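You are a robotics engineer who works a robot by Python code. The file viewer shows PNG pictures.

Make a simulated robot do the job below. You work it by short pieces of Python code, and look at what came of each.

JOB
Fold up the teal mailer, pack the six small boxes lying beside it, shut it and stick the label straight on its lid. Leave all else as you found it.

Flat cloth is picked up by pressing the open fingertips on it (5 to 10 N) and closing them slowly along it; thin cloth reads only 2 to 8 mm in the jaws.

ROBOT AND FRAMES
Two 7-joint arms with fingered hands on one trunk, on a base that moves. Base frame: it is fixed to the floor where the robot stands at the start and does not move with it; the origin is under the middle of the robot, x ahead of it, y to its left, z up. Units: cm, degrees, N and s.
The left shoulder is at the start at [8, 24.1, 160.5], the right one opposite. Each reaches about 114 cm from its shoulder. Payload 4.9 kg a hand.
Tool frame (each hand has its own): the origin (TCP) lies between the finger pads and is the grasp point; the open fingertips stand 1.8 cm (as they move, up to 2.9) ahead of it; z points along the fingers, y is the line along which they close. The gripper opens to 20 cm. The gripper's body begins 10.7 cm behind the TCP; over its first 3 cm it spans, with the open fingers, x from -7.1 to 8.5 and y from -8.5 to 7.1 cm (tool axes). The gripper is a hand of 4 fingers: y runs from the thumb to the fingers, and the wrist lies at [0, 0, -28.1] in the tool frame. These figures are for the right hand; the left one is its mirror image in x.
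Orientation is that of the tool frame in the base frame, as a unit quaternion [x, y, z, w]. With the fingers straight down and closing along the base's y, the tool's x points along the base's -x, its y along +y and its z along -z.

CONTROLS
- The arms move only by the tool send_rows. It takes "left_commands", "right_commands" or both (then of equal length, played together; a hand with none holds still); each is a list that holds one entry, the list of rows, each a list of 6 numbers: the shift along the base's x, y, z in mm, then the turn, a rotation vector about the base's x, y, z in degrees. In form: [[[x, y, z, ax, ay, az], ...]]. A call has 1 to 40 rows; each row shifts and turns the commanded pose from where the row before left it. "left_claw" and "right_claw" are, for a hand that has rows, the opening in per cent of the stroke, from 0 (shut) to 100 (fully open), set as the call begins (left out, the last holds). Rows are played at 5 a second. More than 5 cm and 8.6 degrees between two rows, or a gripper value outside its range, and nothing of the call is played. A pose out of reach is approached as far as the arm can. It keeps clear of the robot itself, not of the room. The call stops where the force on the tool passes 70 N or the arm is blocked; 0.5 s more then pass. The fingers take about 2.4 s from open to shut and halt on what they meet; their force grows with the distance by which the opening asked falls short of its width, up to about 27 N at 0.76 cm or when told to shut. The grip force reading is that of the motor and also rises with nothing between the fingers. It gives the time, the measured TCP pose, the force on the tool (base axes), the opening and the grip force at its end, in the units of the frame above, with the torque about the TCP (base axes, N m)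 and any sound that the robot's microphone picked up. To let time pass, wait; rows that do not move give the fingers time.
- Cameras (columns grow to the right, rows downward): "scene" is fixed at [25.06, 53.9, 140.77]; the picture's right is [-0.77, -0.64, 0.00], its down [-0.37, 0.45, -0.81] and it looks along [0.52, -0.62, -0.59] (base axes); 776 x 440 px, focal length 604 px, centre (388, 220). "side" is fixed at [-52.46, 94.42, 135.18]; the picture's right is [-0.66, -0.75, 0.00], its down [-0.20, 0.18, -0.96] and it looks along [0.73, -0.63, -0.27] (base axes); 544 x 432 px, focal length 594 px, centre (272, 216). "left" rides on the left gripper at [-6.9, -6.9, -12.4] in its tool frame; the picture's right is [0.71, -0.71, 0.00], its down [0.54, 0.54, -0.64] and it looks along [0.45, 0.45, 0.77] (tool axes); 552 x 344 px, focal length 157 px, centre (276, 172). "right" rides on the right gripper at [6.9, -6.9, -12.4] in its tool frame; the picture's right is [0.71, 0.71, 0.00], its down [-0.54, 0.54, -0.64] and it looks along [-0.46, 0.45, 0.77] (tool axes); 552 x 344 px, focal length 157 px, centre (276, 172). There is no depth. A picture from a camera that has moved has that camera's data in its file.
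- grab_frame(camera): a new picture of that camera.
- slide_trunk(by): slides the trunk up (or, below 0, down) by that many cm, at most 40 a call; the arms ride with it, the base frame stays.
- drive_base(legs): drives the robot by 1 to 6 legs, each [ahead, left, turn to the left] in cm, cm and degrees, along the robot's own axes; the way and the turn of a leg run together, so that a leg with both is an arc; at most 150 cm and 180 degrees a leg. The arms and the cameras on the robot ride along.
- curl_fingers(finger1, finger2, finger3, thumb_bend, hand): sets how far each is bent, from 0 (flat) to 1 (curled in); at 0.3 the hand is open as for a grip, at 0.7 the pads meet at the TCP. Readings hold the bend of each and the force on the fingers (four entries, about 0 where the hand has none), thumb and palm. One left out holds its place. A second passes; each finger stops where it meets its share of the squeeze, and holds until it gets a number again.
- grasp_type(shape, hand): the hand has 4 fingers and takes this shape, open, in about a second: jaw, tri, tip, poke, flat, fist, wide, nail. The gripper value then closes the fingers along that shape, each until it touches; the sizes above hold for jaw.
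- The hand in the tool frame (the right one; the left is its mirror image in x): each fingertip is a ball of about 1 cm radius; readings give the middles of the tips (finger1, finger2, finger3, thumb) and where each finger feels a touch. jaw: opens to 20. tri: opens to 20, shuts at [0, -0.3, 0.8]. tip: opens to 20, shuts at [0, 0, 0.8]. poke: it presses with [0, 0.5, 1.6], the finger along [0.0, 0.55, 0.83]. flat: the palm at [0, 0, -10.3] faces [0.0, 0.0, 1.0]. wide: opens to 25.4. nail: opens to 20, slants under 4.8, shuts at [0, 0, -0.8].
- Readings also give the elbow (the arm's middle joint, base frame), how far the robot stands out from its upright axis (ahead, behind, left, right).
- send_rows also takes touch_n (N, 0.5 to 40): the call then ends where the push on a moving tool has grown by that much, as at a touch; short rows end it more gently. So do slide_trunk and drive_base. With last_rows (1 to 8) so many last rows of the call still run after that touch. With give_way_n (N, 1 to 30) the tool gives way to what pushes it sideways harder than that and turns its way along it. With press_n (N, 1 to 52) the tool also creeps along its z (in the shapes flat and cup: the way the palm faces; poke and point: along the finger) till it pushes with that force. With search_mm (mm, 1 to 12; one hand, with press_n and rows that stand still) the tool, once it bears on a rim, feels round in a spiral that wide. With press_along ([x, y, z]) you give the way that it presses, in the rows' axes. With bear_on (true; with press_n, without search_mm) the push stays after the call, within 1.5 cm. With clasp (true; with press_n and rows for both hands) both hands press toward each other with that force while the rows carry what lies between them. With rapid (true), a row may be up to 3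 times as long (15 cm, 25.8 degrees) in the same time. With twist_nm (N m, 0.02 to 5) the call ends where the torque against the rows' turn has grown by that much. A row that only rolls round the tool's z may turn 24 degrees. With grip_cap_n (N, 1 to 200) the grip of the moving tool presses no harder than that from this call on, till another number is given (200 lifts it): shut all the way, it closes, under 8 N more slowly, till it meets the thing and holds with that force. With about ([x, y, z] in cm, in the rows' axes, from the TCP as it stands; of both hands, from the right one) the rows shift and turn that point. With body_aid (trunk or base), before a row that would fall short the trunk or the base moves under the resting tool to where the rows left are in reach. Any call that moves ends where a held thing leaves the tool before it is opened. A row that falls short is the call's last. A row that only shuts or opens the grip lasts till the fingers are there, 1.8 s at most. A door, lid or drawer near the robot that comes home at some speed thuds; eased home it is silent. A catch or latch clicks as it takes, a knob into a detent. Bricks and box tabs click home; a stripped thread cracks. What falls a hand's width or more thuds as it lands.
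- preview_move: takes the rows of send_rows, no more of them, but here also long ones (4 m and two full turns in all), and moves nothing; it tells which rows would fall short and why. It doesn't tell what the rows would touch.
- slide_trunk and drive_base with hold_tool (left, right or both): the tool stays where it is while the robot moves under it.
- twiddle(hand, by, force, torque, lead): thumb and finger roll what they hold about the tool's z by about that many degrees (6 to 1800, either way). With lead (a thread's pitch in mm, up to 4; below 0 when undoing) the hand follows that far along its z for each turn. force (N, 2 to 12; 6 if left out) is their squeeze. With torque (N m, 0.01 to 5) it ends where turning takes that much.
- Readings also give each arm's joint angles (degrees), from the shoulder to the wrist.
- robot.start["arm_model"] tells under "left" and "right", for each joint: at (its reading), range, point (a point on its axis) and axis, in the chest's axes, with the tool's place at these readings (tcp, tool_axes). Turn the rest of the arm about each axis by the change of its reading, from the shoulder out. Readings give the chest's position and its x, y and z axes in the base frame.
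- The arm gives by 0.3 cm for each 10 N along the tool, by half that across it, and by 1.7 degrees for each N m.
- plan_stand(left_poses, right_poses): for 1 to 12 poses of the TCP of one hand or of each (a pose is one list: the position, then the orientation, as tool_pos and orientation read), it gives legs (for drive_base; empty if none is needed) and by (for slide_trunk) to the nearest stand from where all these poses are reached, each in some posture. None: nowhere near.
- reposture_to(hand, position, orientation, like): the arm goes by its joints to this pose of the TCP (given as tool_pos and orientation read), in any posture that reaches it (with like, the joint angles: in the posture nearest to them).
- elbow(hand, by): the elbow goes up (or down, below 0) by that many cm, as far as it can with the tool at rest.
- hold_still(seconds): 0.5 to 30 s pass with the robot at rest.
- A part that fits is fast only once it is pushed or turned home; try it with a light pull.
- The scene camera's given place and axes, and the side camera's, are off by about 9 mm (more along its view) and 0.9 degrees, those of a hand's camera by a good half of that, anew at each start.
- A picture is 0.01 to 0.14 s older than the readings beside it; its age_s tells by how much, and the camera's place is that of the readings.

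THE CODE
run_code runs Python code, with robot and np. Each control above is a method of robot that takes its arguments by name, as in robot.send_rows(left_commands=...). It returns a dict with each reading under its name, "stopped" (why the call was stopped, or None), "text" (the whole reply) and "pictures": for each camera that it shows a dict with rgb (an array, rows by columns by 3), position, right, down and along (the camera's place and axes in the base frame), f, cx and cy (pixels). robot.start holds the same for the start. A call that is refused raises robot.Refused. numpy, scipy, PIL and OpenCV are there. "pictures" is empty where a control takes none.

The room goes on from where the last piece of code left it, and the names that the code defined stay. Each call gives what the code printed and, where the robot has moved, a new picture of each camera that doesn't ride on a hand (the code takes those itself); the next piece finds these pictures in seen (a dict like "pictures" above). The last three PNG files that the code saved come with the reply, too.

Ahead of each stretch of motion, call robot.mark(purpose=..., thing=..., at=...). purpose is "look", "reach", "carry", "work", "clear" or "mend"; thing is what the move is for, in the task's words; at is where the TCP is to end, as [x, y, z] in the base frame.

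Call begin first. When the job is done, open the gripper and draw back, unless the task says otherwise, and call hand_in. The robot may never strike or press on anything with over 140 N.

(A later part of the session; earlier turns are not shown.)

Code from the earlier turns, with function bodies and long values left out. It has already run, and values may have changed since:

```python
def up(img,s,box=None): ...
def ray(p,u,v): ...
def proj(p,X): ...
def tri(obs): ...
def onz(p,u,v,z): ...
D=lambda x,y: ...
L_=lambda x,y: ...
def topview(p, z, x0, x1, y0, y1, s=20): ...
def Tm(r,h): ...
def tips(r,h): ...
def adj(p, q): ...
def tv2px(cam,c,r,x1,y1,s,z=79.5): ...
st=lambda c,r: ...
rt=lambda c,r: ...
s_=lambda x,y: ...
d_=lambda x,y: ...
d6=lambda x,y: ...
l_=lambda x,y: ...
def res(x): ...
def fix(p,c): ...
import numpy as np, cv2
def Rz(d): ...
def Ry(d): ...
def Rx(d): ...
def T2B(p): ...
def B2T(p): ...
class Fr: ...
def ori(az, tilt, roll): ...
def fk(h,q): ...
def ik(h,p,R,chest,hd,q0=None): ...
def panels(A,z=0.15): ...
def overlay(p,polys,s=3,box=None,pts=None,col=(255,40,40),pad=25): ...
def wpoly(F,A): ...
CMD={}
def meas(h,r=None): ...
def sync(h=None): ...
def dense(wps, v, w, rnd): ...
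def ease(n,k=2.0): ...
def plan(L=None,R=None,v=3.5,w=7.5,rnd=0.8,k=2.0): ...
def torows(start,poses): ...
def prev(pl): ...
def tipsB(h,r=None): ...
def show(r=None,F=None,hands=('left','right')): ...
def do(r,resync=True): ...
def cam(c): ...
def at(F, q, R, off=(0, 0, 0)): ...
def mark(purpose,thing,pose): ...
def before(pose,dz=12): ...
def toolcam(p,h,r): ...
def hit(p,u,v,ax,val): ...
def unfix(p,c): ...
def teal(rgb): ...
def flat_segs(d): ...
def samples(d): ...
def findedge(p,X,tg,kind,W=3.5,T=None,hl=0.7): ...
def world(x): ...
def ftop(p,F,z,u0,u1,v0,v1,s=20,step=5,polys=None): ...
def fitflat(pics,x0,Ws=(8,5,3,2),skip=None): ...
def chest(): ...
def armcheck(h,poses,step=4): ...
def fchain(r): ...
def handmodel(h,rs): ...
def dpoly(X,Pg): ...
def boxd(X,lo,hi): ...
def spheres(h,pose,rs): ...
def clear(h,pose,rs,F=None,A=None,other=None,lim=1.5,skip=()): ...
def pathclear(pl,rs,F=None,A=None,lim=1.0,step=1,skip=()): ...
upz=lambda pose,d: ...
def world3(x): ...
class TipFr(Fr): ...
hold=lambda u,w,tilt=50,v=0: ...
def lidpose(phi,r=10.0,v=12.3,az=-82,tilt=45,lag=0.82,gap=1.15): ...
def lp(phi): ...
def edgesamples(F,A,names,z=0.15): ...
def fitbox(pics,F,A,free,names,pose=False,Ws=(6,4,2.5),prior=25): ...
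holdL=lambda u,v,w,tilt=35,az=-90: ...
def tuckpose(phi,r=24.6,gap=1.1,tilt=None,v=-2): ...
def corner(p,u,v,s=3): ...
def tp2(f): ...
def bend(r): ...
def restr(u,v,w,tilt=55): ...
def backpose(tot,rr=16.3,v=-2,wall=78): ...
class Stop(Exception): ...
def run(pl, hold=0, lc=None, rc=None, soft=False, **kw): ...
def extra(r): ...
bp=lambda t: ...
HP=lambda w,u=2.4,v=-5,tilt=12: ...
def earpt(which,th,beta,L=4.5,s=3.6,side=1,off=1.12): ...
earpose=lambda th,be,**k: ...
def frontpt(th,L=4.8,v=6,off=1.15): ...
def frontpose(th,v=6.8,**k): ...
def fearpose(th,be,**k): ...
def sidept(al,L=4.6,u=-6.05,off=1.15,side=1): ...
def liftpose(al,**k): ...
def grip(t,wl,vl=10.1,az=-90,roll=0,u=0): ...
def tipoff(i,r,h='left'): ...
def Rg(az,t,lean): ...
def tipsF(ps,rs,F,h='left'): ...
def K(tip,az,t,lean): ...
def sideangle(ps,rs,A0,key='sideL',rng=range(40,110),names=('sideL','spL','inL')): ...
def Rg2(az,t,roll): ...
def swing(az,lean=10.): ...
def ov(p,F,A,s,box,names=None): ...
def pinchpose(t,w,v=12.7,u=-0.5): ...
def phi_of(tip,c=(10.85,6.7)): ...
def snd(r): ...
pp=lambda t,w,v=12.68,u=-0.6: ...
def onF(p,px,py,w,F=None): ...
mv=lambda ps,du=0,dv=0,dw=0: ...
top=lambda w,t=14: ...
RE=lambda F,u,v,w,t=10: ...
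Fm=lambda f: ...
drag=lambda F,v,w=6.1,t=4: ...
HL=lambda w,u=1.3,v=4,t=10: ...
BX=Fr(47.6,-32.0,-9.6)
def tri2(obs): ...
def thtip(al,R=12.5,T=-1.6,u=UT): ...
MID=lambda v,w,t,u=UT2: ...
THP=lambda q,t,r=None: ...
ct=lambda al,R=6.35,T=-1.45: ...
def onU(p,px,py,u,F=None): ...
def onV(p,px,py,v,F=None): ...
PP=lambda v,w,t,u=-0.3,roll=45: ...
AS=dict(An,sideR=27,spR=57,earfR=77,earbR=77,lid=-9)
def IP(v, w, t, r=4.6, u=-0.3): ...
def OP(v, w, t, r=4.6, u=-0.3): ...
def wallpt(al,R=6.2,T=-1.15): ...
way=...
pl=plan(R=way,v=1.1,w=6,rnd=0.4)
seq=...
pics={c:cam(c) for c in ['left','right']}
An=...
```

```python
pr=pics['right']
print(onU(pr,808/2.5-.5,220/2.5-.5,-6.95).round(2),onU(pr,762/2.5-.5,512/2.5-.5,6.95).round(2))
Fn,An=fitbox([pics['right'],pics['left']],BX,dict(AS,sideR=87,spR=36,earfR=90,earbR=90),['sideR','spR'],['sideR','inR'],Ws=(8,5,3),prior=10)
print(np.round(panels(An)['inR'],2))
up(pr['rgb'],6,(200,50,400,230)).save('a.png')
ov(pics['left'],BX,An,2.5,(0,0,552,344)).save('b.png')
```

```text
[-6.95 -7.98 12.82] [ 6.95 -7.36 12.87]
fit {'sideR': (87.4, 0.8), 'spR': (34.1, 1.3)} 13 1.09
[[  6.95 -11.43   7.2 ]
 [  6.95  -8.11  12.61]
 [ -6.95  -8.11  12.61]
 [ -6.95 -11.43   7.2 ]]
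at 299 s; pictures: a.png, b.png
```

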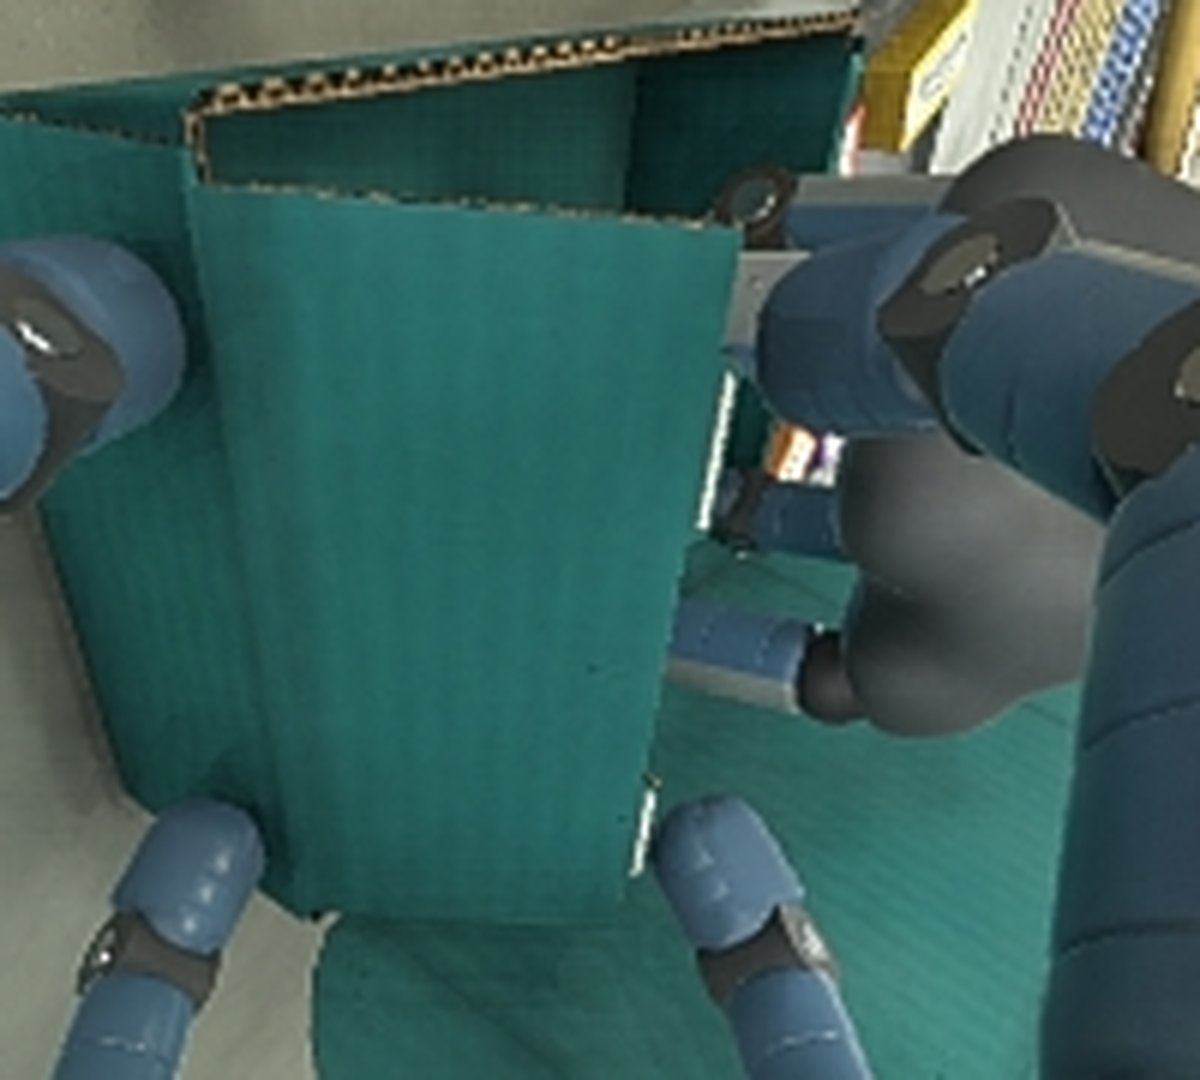

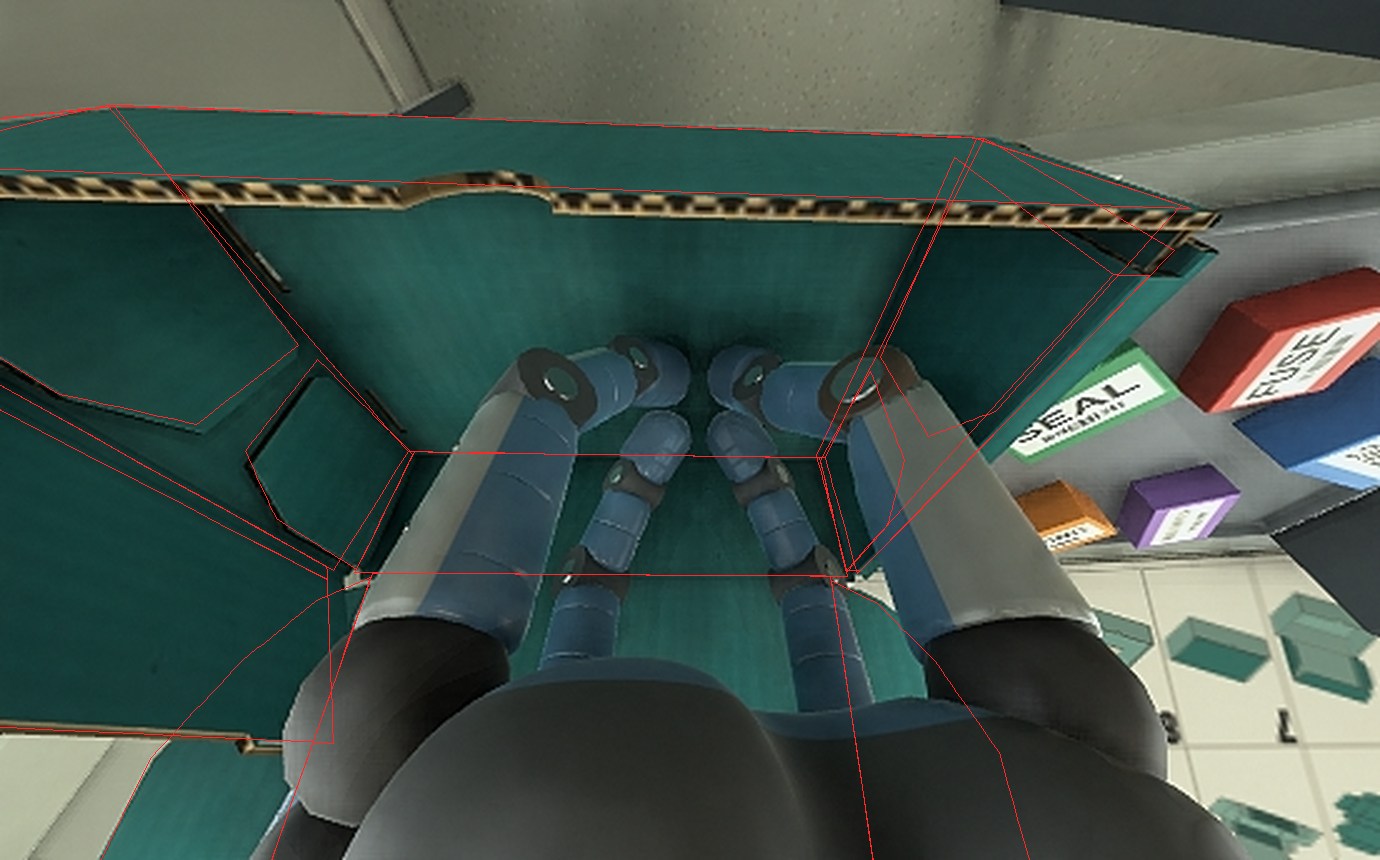

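```python
seq=[OP(-12.72,6.6,52.5,r=7),OP(-12.55,7.2,54,r=7),OP(-12.3,7.7,55,r=7)]
mark('work','teal mailer: roll the right side over',OP(-12.75,5.5,51))
r=run({'right':seq},soft=True)
show(F=BX,hands=('right',))
pics={c:cam(c) for c in ['left','right']}
Fn,An=fitbox([pics['right'],pics['left']],BX,dict(AS,sideR=87,spR=45,earfR=90,earbR=90),['sideR','spR'],['sideR','inR'],Ws=(12,6,3),prior=10)
ov(pics['left'],BX,An,2.5,(0,0,552,344)).save('b.png')
ov(pics['right'],BX,An,2.5,(0,0,552,344)).save('c.png')
```

```text
>> ['left_still pressing with: 30', 'left_touch: [[-1.77, -0.56, 1.96], -, -, [-0.64, -1.98, 1.87]]', 'right_touch: [-, -, [-6.71, -0.19, 1.89], -]']
t 299.8 stopped None | chest [-0.81, -28.8, 158.72] [('left_touch', [[-1.77, -0.56, 1.96], None, None, [-0.64, -1.98, 1.87]]), ('right_touch', [None, None, [-6.71, -0.19, 1.89], None])]
  right tcp [ -0.27 -10.26  11.98] err [ 0.03 -0.15 -0.23] 0.5 F [-0.1 -4.1  2. ] M [-0.19 -0.01 -0.17] w 11.9 ff [0.0, 0.1, 3.8, 0.0, 0.1, 0.0]
     tips [[-5.2, -6.7, 15.5], [4.7, -6.7, 15.6], [4.5, -12.3, 7.6], [-5.2, -12.4, 7.5]] q [12, -4, 5, 92, 54, -95, -51] elbowT [  2. -52.  34.]
fit {'sideR': (94.3, 1.0), 'spR': (34.4, 1.3)} 16 1.12
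at 300 s; pictures: scene, side, b.png, c.png
```

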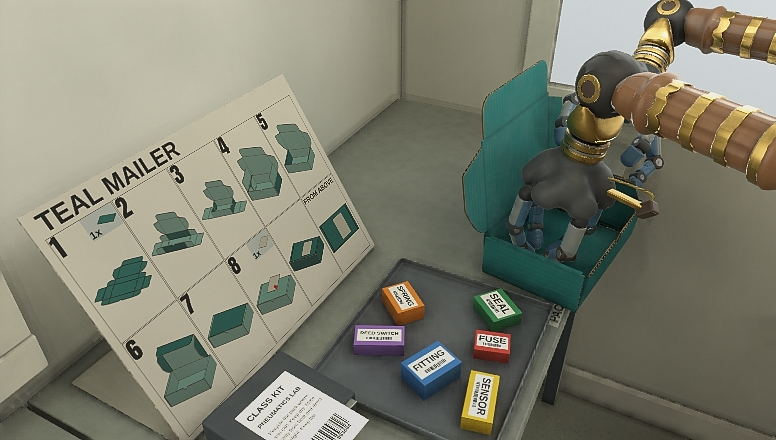

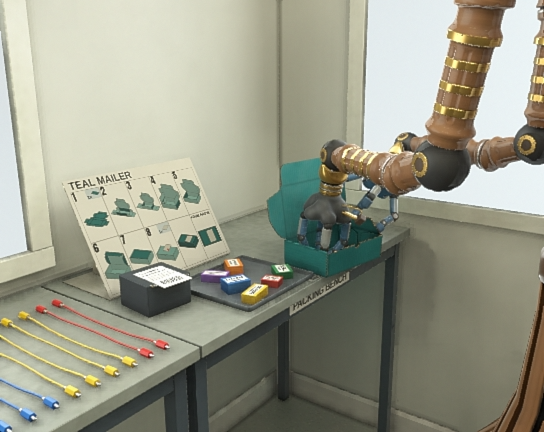

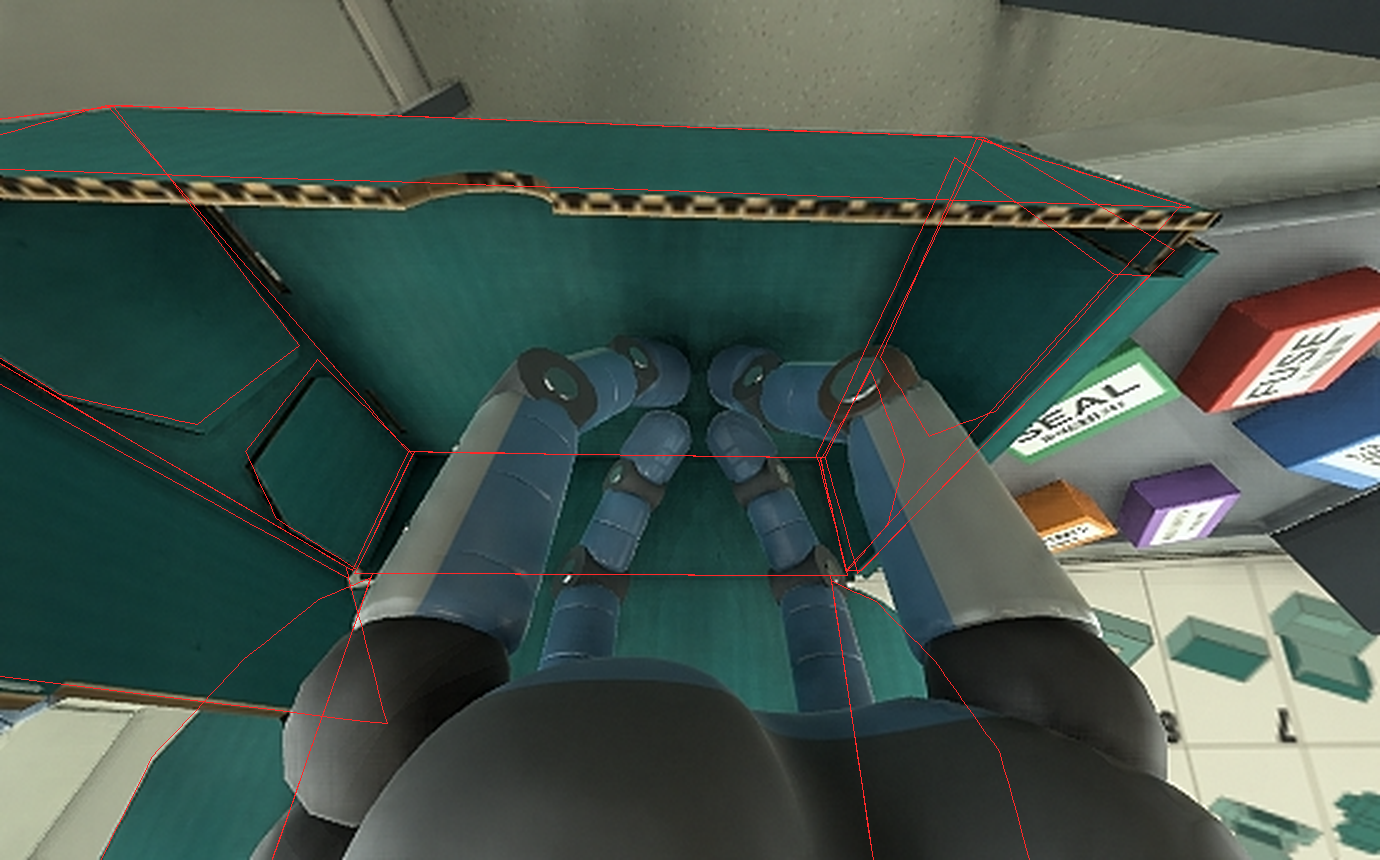

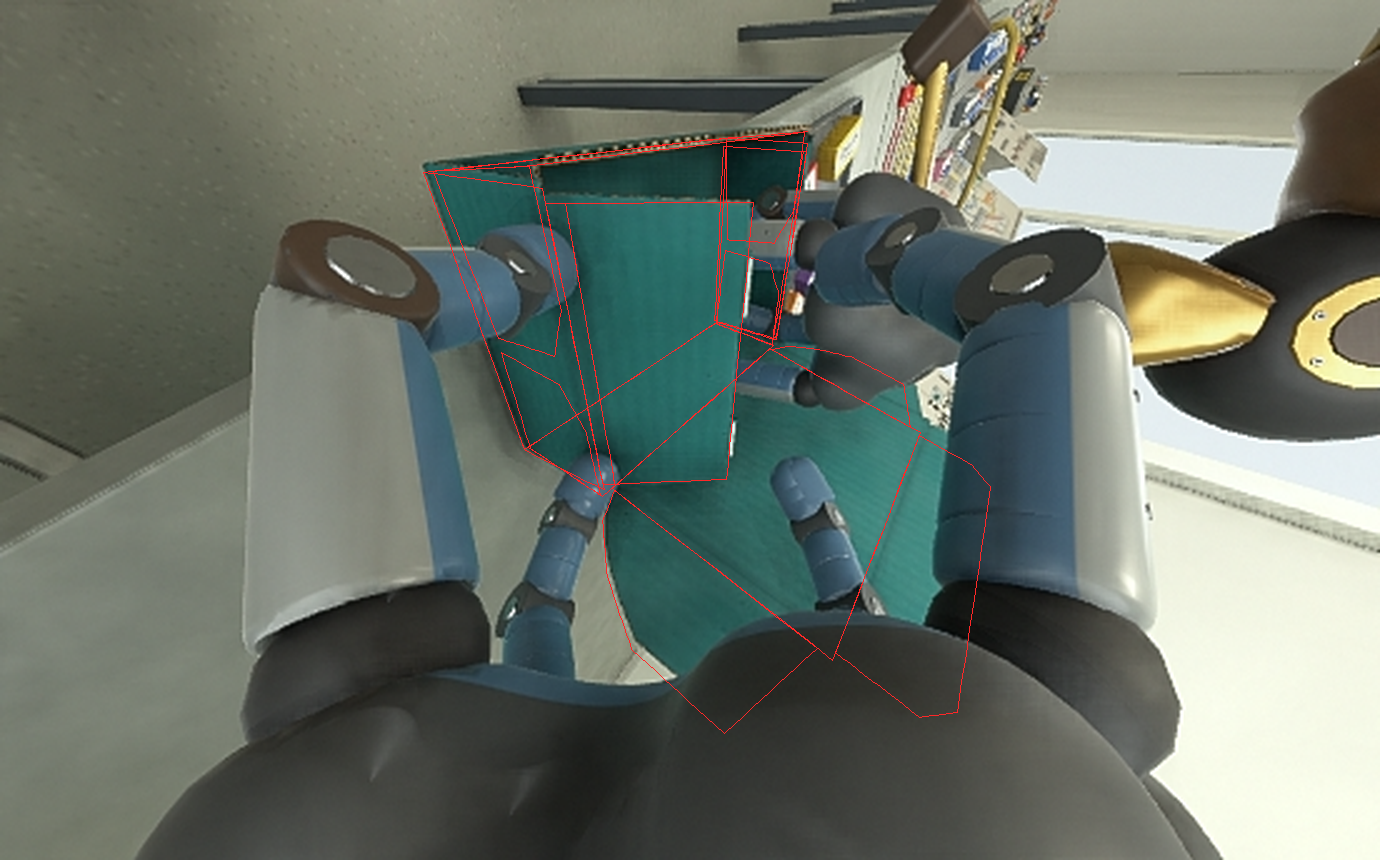

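```python
cur=CMD['right']
seq=[cur]+[OP(-12.0,8.2,54.5),OP(-12.45,7.3,53.5),OP(-12.75,6.4,52),OP(-12.75,5.7,49),OP(-12.72,5.3,44),OP(-12.7,5.0,39),OP(-12.7,4.7,34),OP(-12.7,4.5,30)]
for ps in seq: print(tipsF(ps,[4.6]*4,BX,'right')[[1,2]].round(1).tolist(),clear('right',ps,[4.6]*4,BX,dict(An,sideR=90,lid=-9),other=(CMD['left'],[2]*4),lim=0.6,skip=('spR','sideR','inR')))
r=run({'right':seq},rc=36,hold=1,soft=True)
show(F=BX)
pics={c:cam(c) for c in ['left','right']}
Fn,An=fitbox([pics['right'],pics['left']],BX,dict(AS,sideR=89,spR=90,earfR=90,earbR=90),['sideR','spR'],['sideR','inR'],Ws=(12,6,3),prior=10)
ov(pics['left'],BX,An,2.5,(0,0,552,344)).save('b.png')
ov(pics['right'],BX,An,2.5,(0,0,552,344)).save('c.png')
```

```text
[[3.0, -7.6, 14.4], [3.0, -11.3, 9.1]] {}
[[3.0, -8.2, 13.5], [3.0, -12.0, 8.2]] {}
[[3.0, -8.6, 12.5], [3.0, -12.5, 7.3]] {'earbR': (0.5, 'f3tip'), 'earfR': (0.4, 'thtip')}
[[3.0, -8.7, 11.5], [3.0, -12.8, 6.4]] {'earbR': (0.5, 'f3tip'), 'earfR': (0.5, 'thtip')}
[[3.0, -8.5, 10.6], [3.0, -12.8, 5.7]] {'earbR': (0.5, 'f3tip'), 'earfR': (0.5, 'thtip')}
[[3.0, -8.0, 9.8], [3.0, -12.7, 5.3]] {'earbR': (0.5, 'f3tip'), 'earfR': (0.5, 'thtip')}
[[3.0, -7.6, 9.1], [3.0, -12.7, 5.0]] {'earbR': (0.4, 'f3tip'), 'earfR': (0.4, 'thtip')}
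[[3.0, -7.3, 8.3], [3.0, -12.7, 4.7]] {'earbR': (0.4, 'f3tip'), 'earfR': (0.4, 'thtip')}
[[3.0, -7.1, 7.8], [3.0, -12.7, 4.5]] {'earbR': (0.4, 'f3tip'), 'earfR': (0.4, 'thtip')}
  >> ['left_still pressing with: 30', 'left_touch: [[-1.8, -0.52, 1.89], -, -, [-0.64, -1.94, 1.93]]', 'right_touch: [-, [-0.46, 4.48, 1.91], -, [0.47, -4.17, 1.32]]']
t 302.4 stopped None | chest [-0.76, -28.65, 158.6] [('left_touch', [[-1.8, -0.52, 1.89], None, None, [-0.64, -1.94, 1.93]]), ('right_touch', [None, [-0.46, 4.48, 1.91], None, [0.47, -4.17, 1.32]])]
  left tcp [1.46 3.89 2.49] err [ 0.02  0.1  -0.09] 0.4 F [-8.1  0.1 34.2] M [0.04 0.62 0.  ] w 1.94 ff [15.1, 0.0, 0.0, 0.0, 18.4, 0.0]
     tips [[0.3, 2.3, 1.4], [3.0, 2.6, 2.0], [2.9, 5.4, 2.0], [0.4, 5.1, 1.5]] q [-14, 6, -16, 84, -2, -81, -22] elbowT [ 9. -7. 35.]
  right tcp [ -0.27 -10.04   6.71] err [ 0.03  0.24 -0.11] 0.5 F [-0.7 -0.9  1.1] M [-0.01  0.03  0.09] w 8.83 ff [0.3, 1.1, 0.0, 0.0, 1.5, 0.1]
     tips [[-3.5, -6.8, 7.7], [2.9, -6.7, 7.6], [5.3, -14.4, 2.7], [-3.6, -12.5, 4.2]] q [6, -4, -1, 96, 30, -90, -40] elbowT [  2. -52.  34.]
fit {'sideR': (88.8, 0.9), 'spR': (66.7, 6.8)} 21 0.95
at 303 s; pictures: scene, side, b.png, c.png
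```

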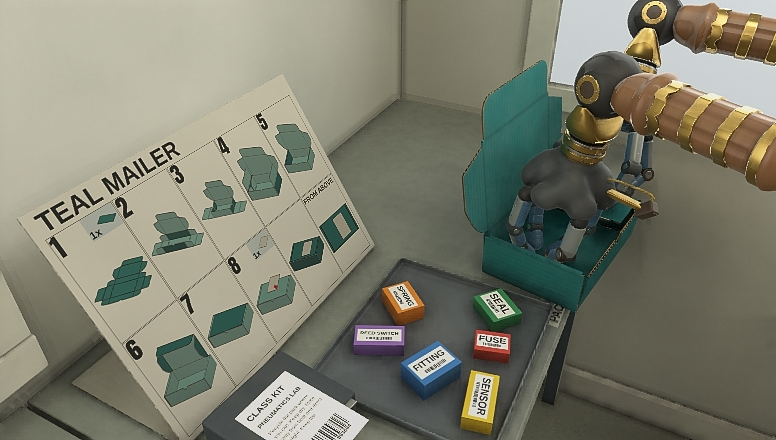

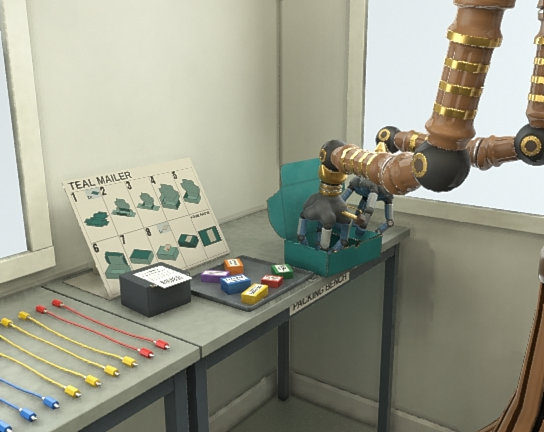

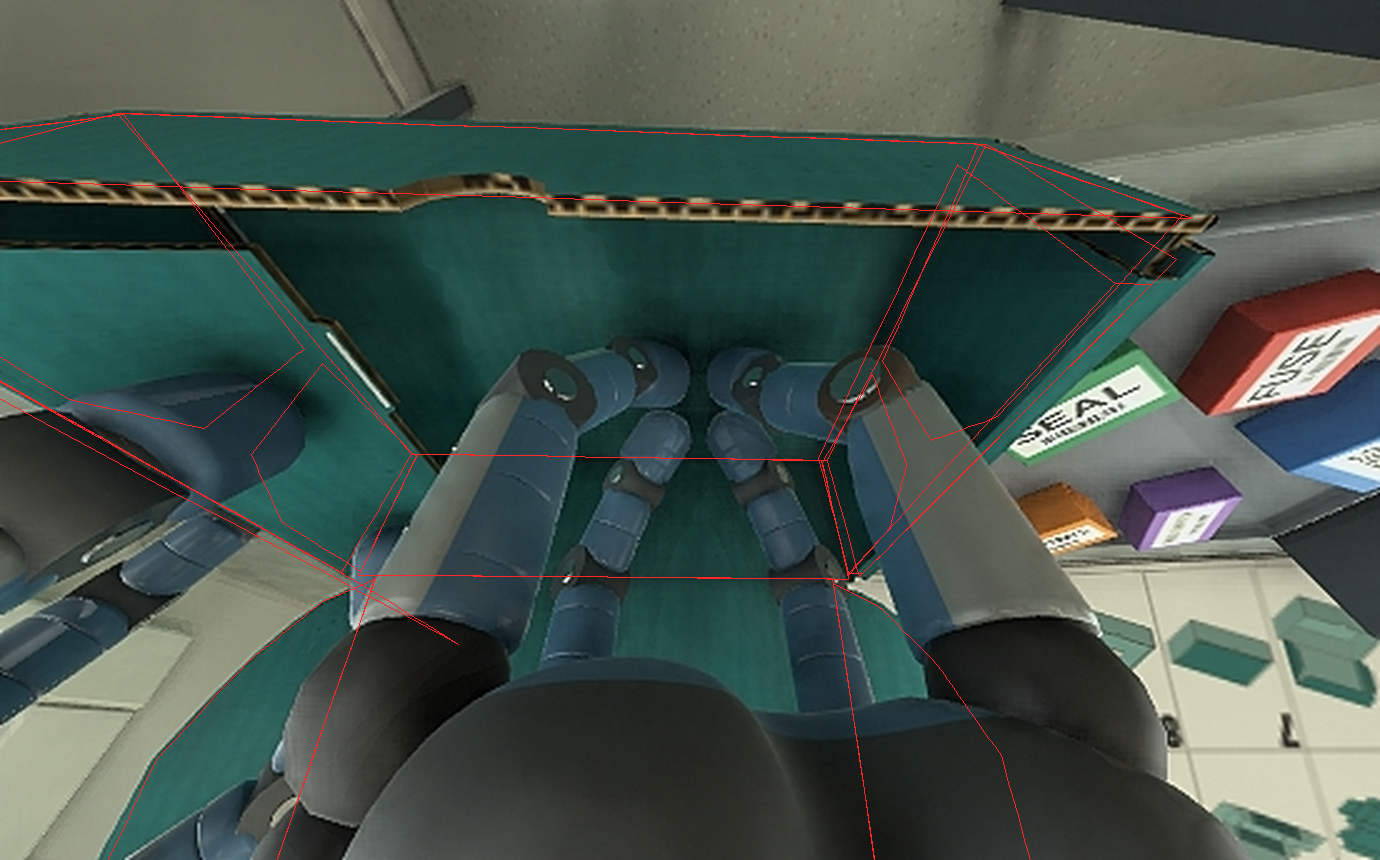

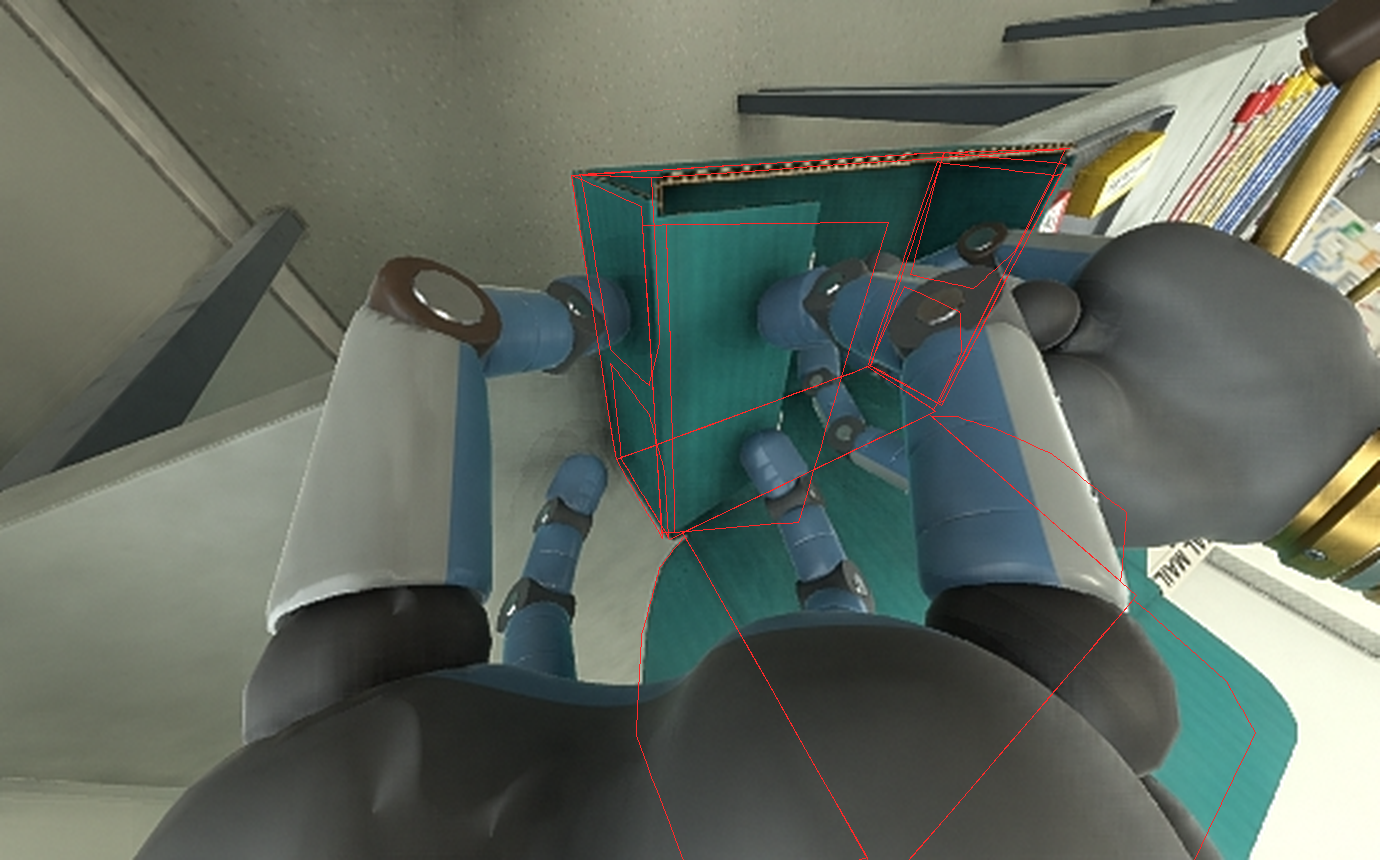

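```python
CP=lambda v,w,t,u=-0.3: PP(v,w,t,u=u,roll=135)
way=[CP(-10.0,5.0,24),CP(-10.05,4.2,18),CP(-10.1,3.5,13),CP(-10.2,3.05,11)]
pl=plan(R=way,v=0.7,w=3.5,rnd=0.3)
for ps in pl['right']: print(tipsF(ps,[4,4,7.9,4],BX,'right')[[1,2,3]].round(1).tolist(),clear('right',ps,[4,4,7.9,4],BX,dict(An,sideR=90,lid=-9),other=(CMD['left'],[2]*4),lim=0.4,skip=('spR','sideR','inR','earfR','earbR')))
r=run(pl,rc=30,hold=1,soft=True)
show(F=BX)
pics={c:cam(c) for c in ['left','right']}
Fn,An=fitbox([pics['right'],pics['left']],BX,dict(AS,sideR=89,spR=110,inR=30,earfR=90,earbR=90),['sideR','spR','inR'],['sideR','inR'],Ws=(12,6,3),prior=10)
ov(pics['left'],BX,An,2.5,(0,0,552,344)).save('b.png')
ov(pics['right'],BX,An,2.5,(0,0,552,344)).save('c.png')
```

```text
[[2.5, -7.4, 7.3], [5.3, -14.8, 3.2], [-3.1, -12.4, 4.5]] {}
[[2.5, -7.4, 6.7], [5.3, -15.0, 3.0], [-3.1, -12.5, 4.2]] {}
[[2.5, -7.4, 6.0], [5.3, -15.1, 2.7], [-3.1, -12.6, 3.8]] {}
[[2.5, -7.4, 5.5], [5.3, -15.3, 2.6], [-3.1, -12.7, 3.5]] {}
[[2.5, -7.4, 5.0], [5.3, -15.4, 2.4], [-3.1, -12.8, 3.3]] {}
[[2.5, -7.3, 4.4], [5.3, -15.5, 2.3], [-3.1, -12.8, 3.0]] {}
[[2.5, -7.4, 3.9], [5.3, -15.6, 2.1], [-3.1, -12.9, 2.7]] {'otherhand': (2.3, 'body')}
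[[2.5, -7.4, 3.6], [5.3, -15.7, 2.0], [-3.1, -13.0, 2.5]] {'otherhand': (2.1, 'body')}
  >> ['left_still pressing with: 30', 'left_touch: [[-1.81, -0.6, 1.91], -, -, [-0.71, -1.99, 1.86]]', 'right_touch: [[4.36, -0.63, 1.99], [-0.63, 4.5, 1.91], -, -]']
t 304.5 stopped None | chest [-0.72, -28.69, 158.71] [('left_touch', [[-1.81, -0.6, 1.91], None, None, [-0.71, -1.99, 1.86]]), ('right_touch', [[4.36, -0.63, 1.99], [-0.63, 4.5, 1.91], None, None])]
  left tcp [1.55 3.83 2.47] err [ 0.11  0.05 -0.11] 0.3 F [-3.3 -0.5 30.3] M [ 0.06  0.49 -0.02] w 1.97 ff [13.0, 0.0, 0.0, 0.0, 17.2, 0.0]
     tips [[0.3, 2.4, 1.4], [3.1, 2.6, 1.9], [3.0, 5.3, 1.9], [0.3, 5.2, 1.5]] q [-15, 6, -16, 83, -2, -80, -22] elbowT [ 9. -7. 35.]
  right tcp [ -0.27 -10.07   3.66] err [ 0.03  0.28 -0.18] 0.4 F [0.5 1.3 1.9] M [ 0.05 -0.02  0.01] w 7.31 ff [0.8, 1.2, 0.0, 0.0, 0.0, 0.0]
     tips [[-3.5, -6.7, 3.5], [3.0, -6.6, 3.5], [3.0, -13.1, 2.2], [-3.5, -13.2, 2.2]] q [1, -2, -6, 94, 10, -89, -30] elbowT [  4. -51.  34.]
fit {'sideR': (85.3, 0.3), 'spR': (93.7, 5.0), 'inR': (45.8, 5.3)} 37 0.55
at 306 s; pictures: scene, side, b.png, c.png
```

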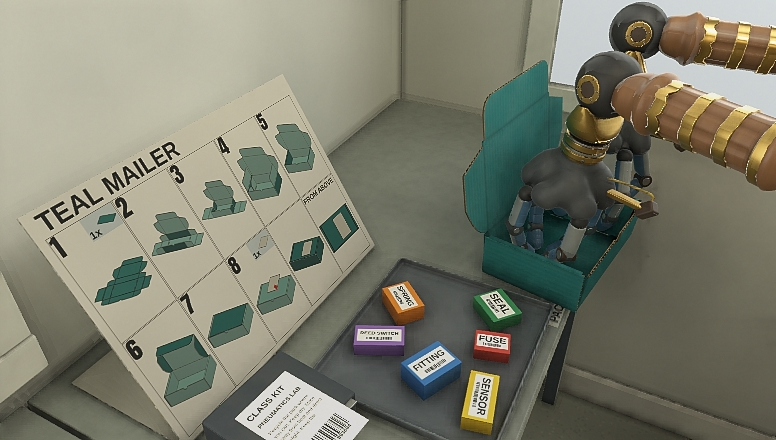

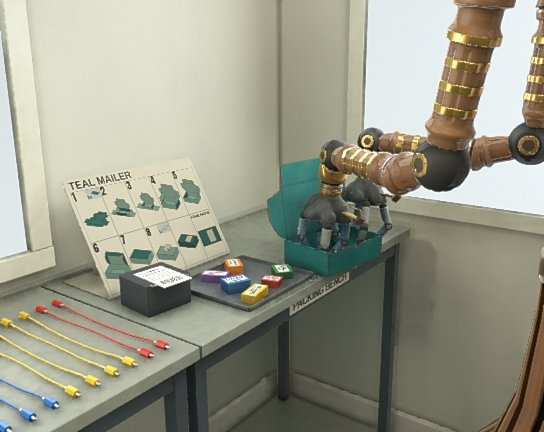

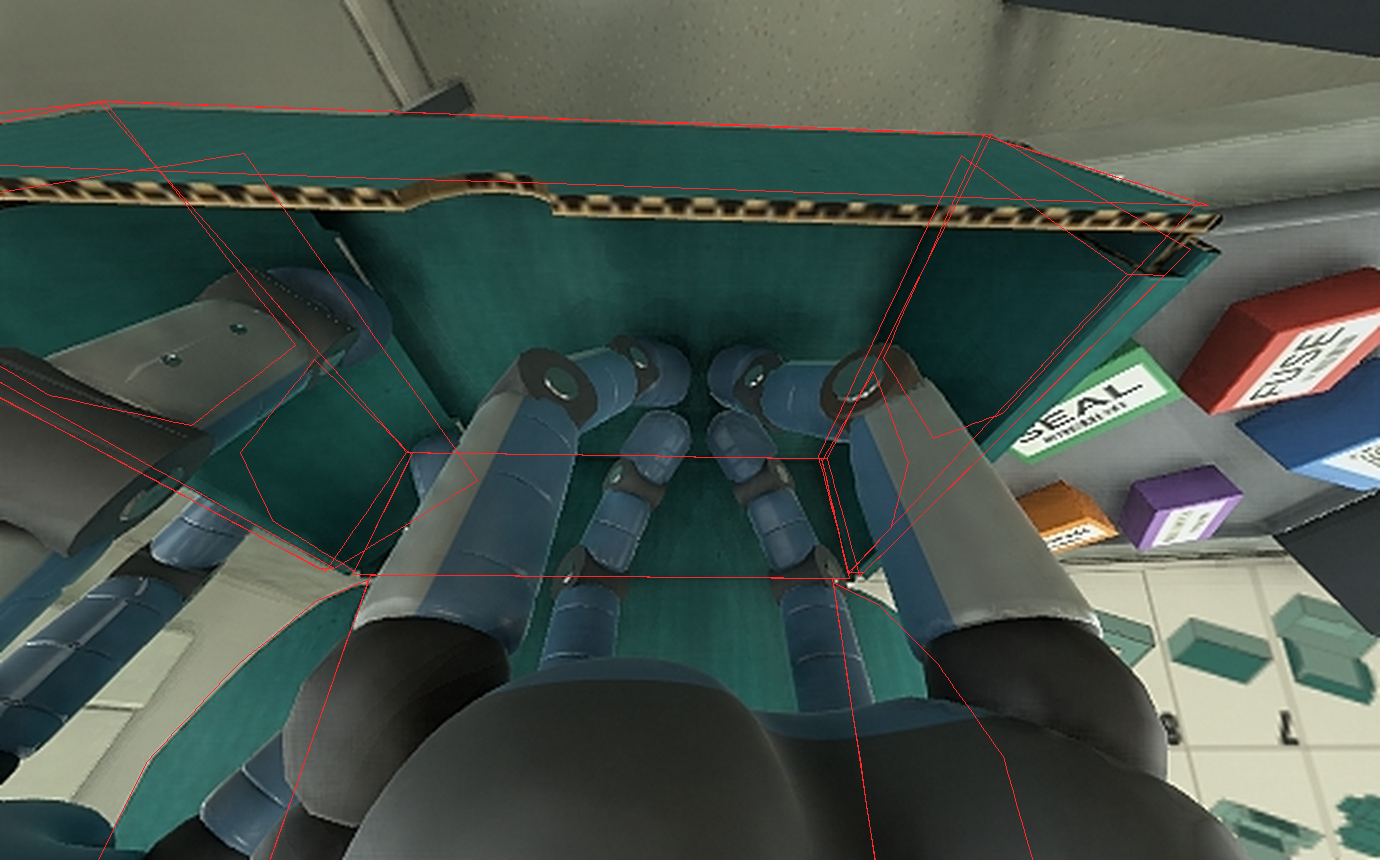

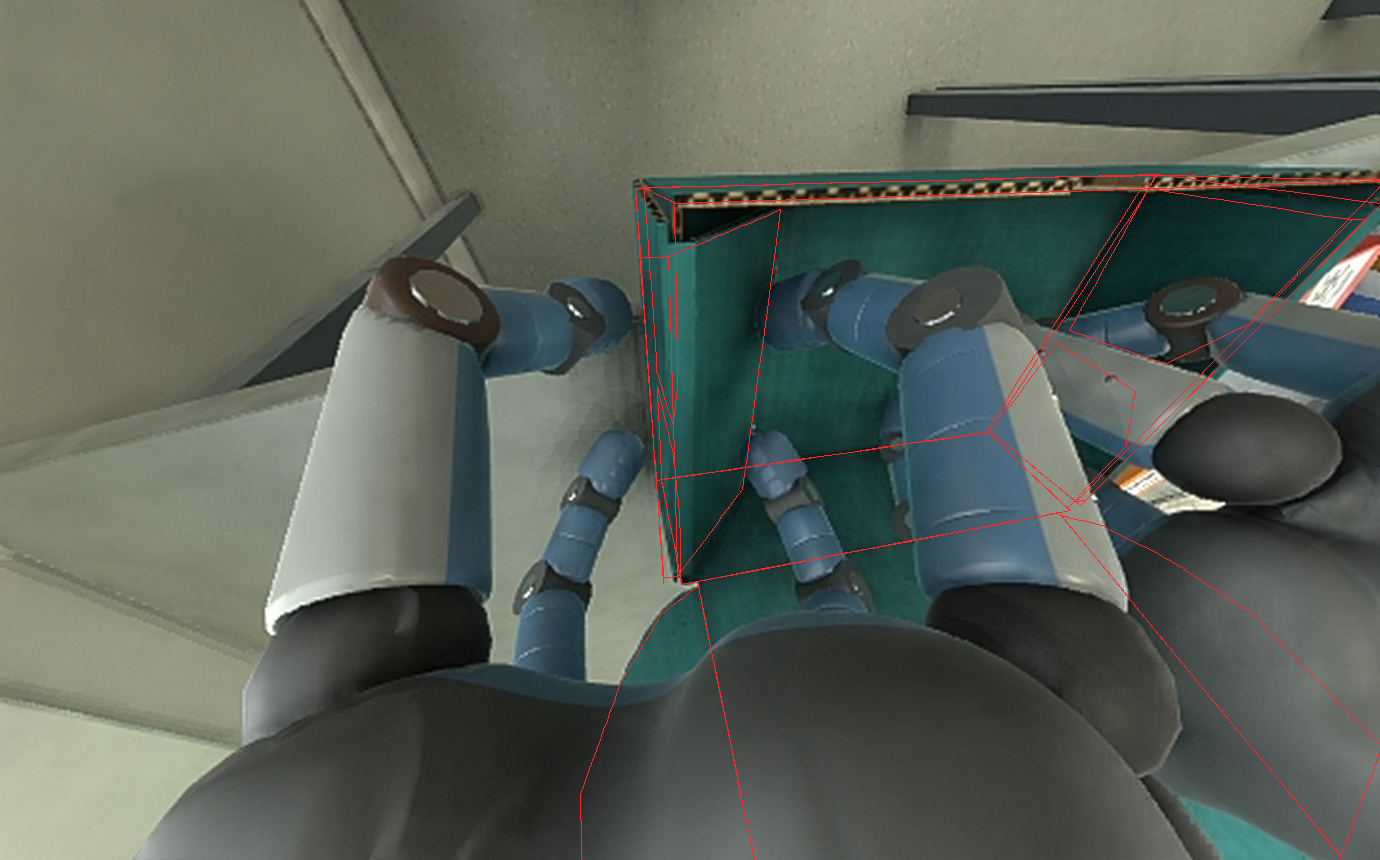

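```python
pl=plan(R=[CP(-11.35,2.15,8)],v=0.6,w=3)
mark('work','teal mailer: press the right inner wall out against the ears',pl['right'][-1])
r=run(pl,soft=True)
show(F=BX,hands=('right',))
r=run({'right':[CMD['right']]*3},rc=0,soft=True)
show(F=BX)
pics={c:cam(c) for c in ['left','right']}
A1=dict(AS,sideR=90,spR=90,inR=90,earfR=90,earbR=90)
up(pics['left']['rgb'],5,(0,60,230,250)).save('b.png')
ov(pics['right'],BX,A1,5,(190,50,400,260)).save('c.png')
```

```text
>> ['left_still pressing with: 30', 'left_touch: [[-1.8, -0.59, 1.88], -, -, [-0.57, -1.99, 1.93]]', 'right_touch: [[3.97, -0.59, 0.97], [-0.59, 4.04, 1.08], -, -]']
t 307.8 stopped None | chest [-0.72, -28.7, 158.71] [('left_touch', [[-1.8, -0.59, 1.88], None, None, [-0.57, -1.99, 1.93]]), ('right_touch', [[3.97, -0.59, 0.97], [-0.59, 4.04, 1.08], None, None])]
  right tcp [ -0.32 -11.37   2.66] err [-0.02  0.09 -0.28] 0.2 F [0.5 0.6 1.1] M [ 0.04 -0.02  0.  ] w 7.38 ff [0.4, 1.4, 0.0, 0.1, 0.1, 0.0]
     tips [[-3.5, -8.0, 2.5], [3.0, -8.0, 2.3], [2.9, -14.5, 1.4], [-3.5, -14.5, 1.3]] q [0, -2, -6, 93, 8, -89, -29] elbowT [  4. -51.  34.]
  >> ['left_mean force: [-3.37, 0.97, 30.19]', 'left_still pressing with: 30', 'left_touch: [[-1.75, -0.63, 1.9], -, -, [-0.6, -2.05, 1.9]]', 'right_mean force: [0.18, -1.04, 0.74]', 'right_touch: [[1.63, -0.22, -0.03], [-0.26, 1.6, -0.1], -, -]']
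t 311.2 stopped None | chest [-0.78, -28.83, 158.81] [('left_touch', [[-1.75, -0.63, 1.9], None, None, [-0.6, -2.05, 1.9]]), ('right_touch', [[1.63, -0.22, -0.03], [-0.26, 1.6, -0.1], None, None])]
  left tcp [1.58 3.83 2.49] err [ 0.14  0.05 -0.09] 0.5 F [-3.3  2.5 30.5] M [ 0.12  0.51 -0.01] w 1.95 ff [13.0, 0.0, 0.0, 0.0, 17.3, 0.1]
     tips [[0.4, 2.4, 1.4], [3.1, 2.6, 2.0], [3.0, 5.3, 2.0], [0.3, 5.2, 1.5]] q [-15, 6, -16, 83, -2, -80, -22] elbowT [ 9. -7. 35.]
  right tcp [ -0.36 -11.62   2.56] err [-0.06 -0.16 -0.38] 0.5 F [ 0.7 -8.   0. ] M [-0.25  0.07 -0.02] w 2.8 ff [8.4, 9.9, 0.0, 0.0, 0.0, 0.0]
     tips [[-1.6, -9.9, 2.8], [0.9, -9.9, 2.8], [0.2, -12.3, 2.1], [-1.1, -12.2, 2.1]] q [0, -2, -6, 93, 7, -89, -29] elbowT [  4. -51.  34.]
at 311 s; pictures: scene, side, b.png, c.png
```

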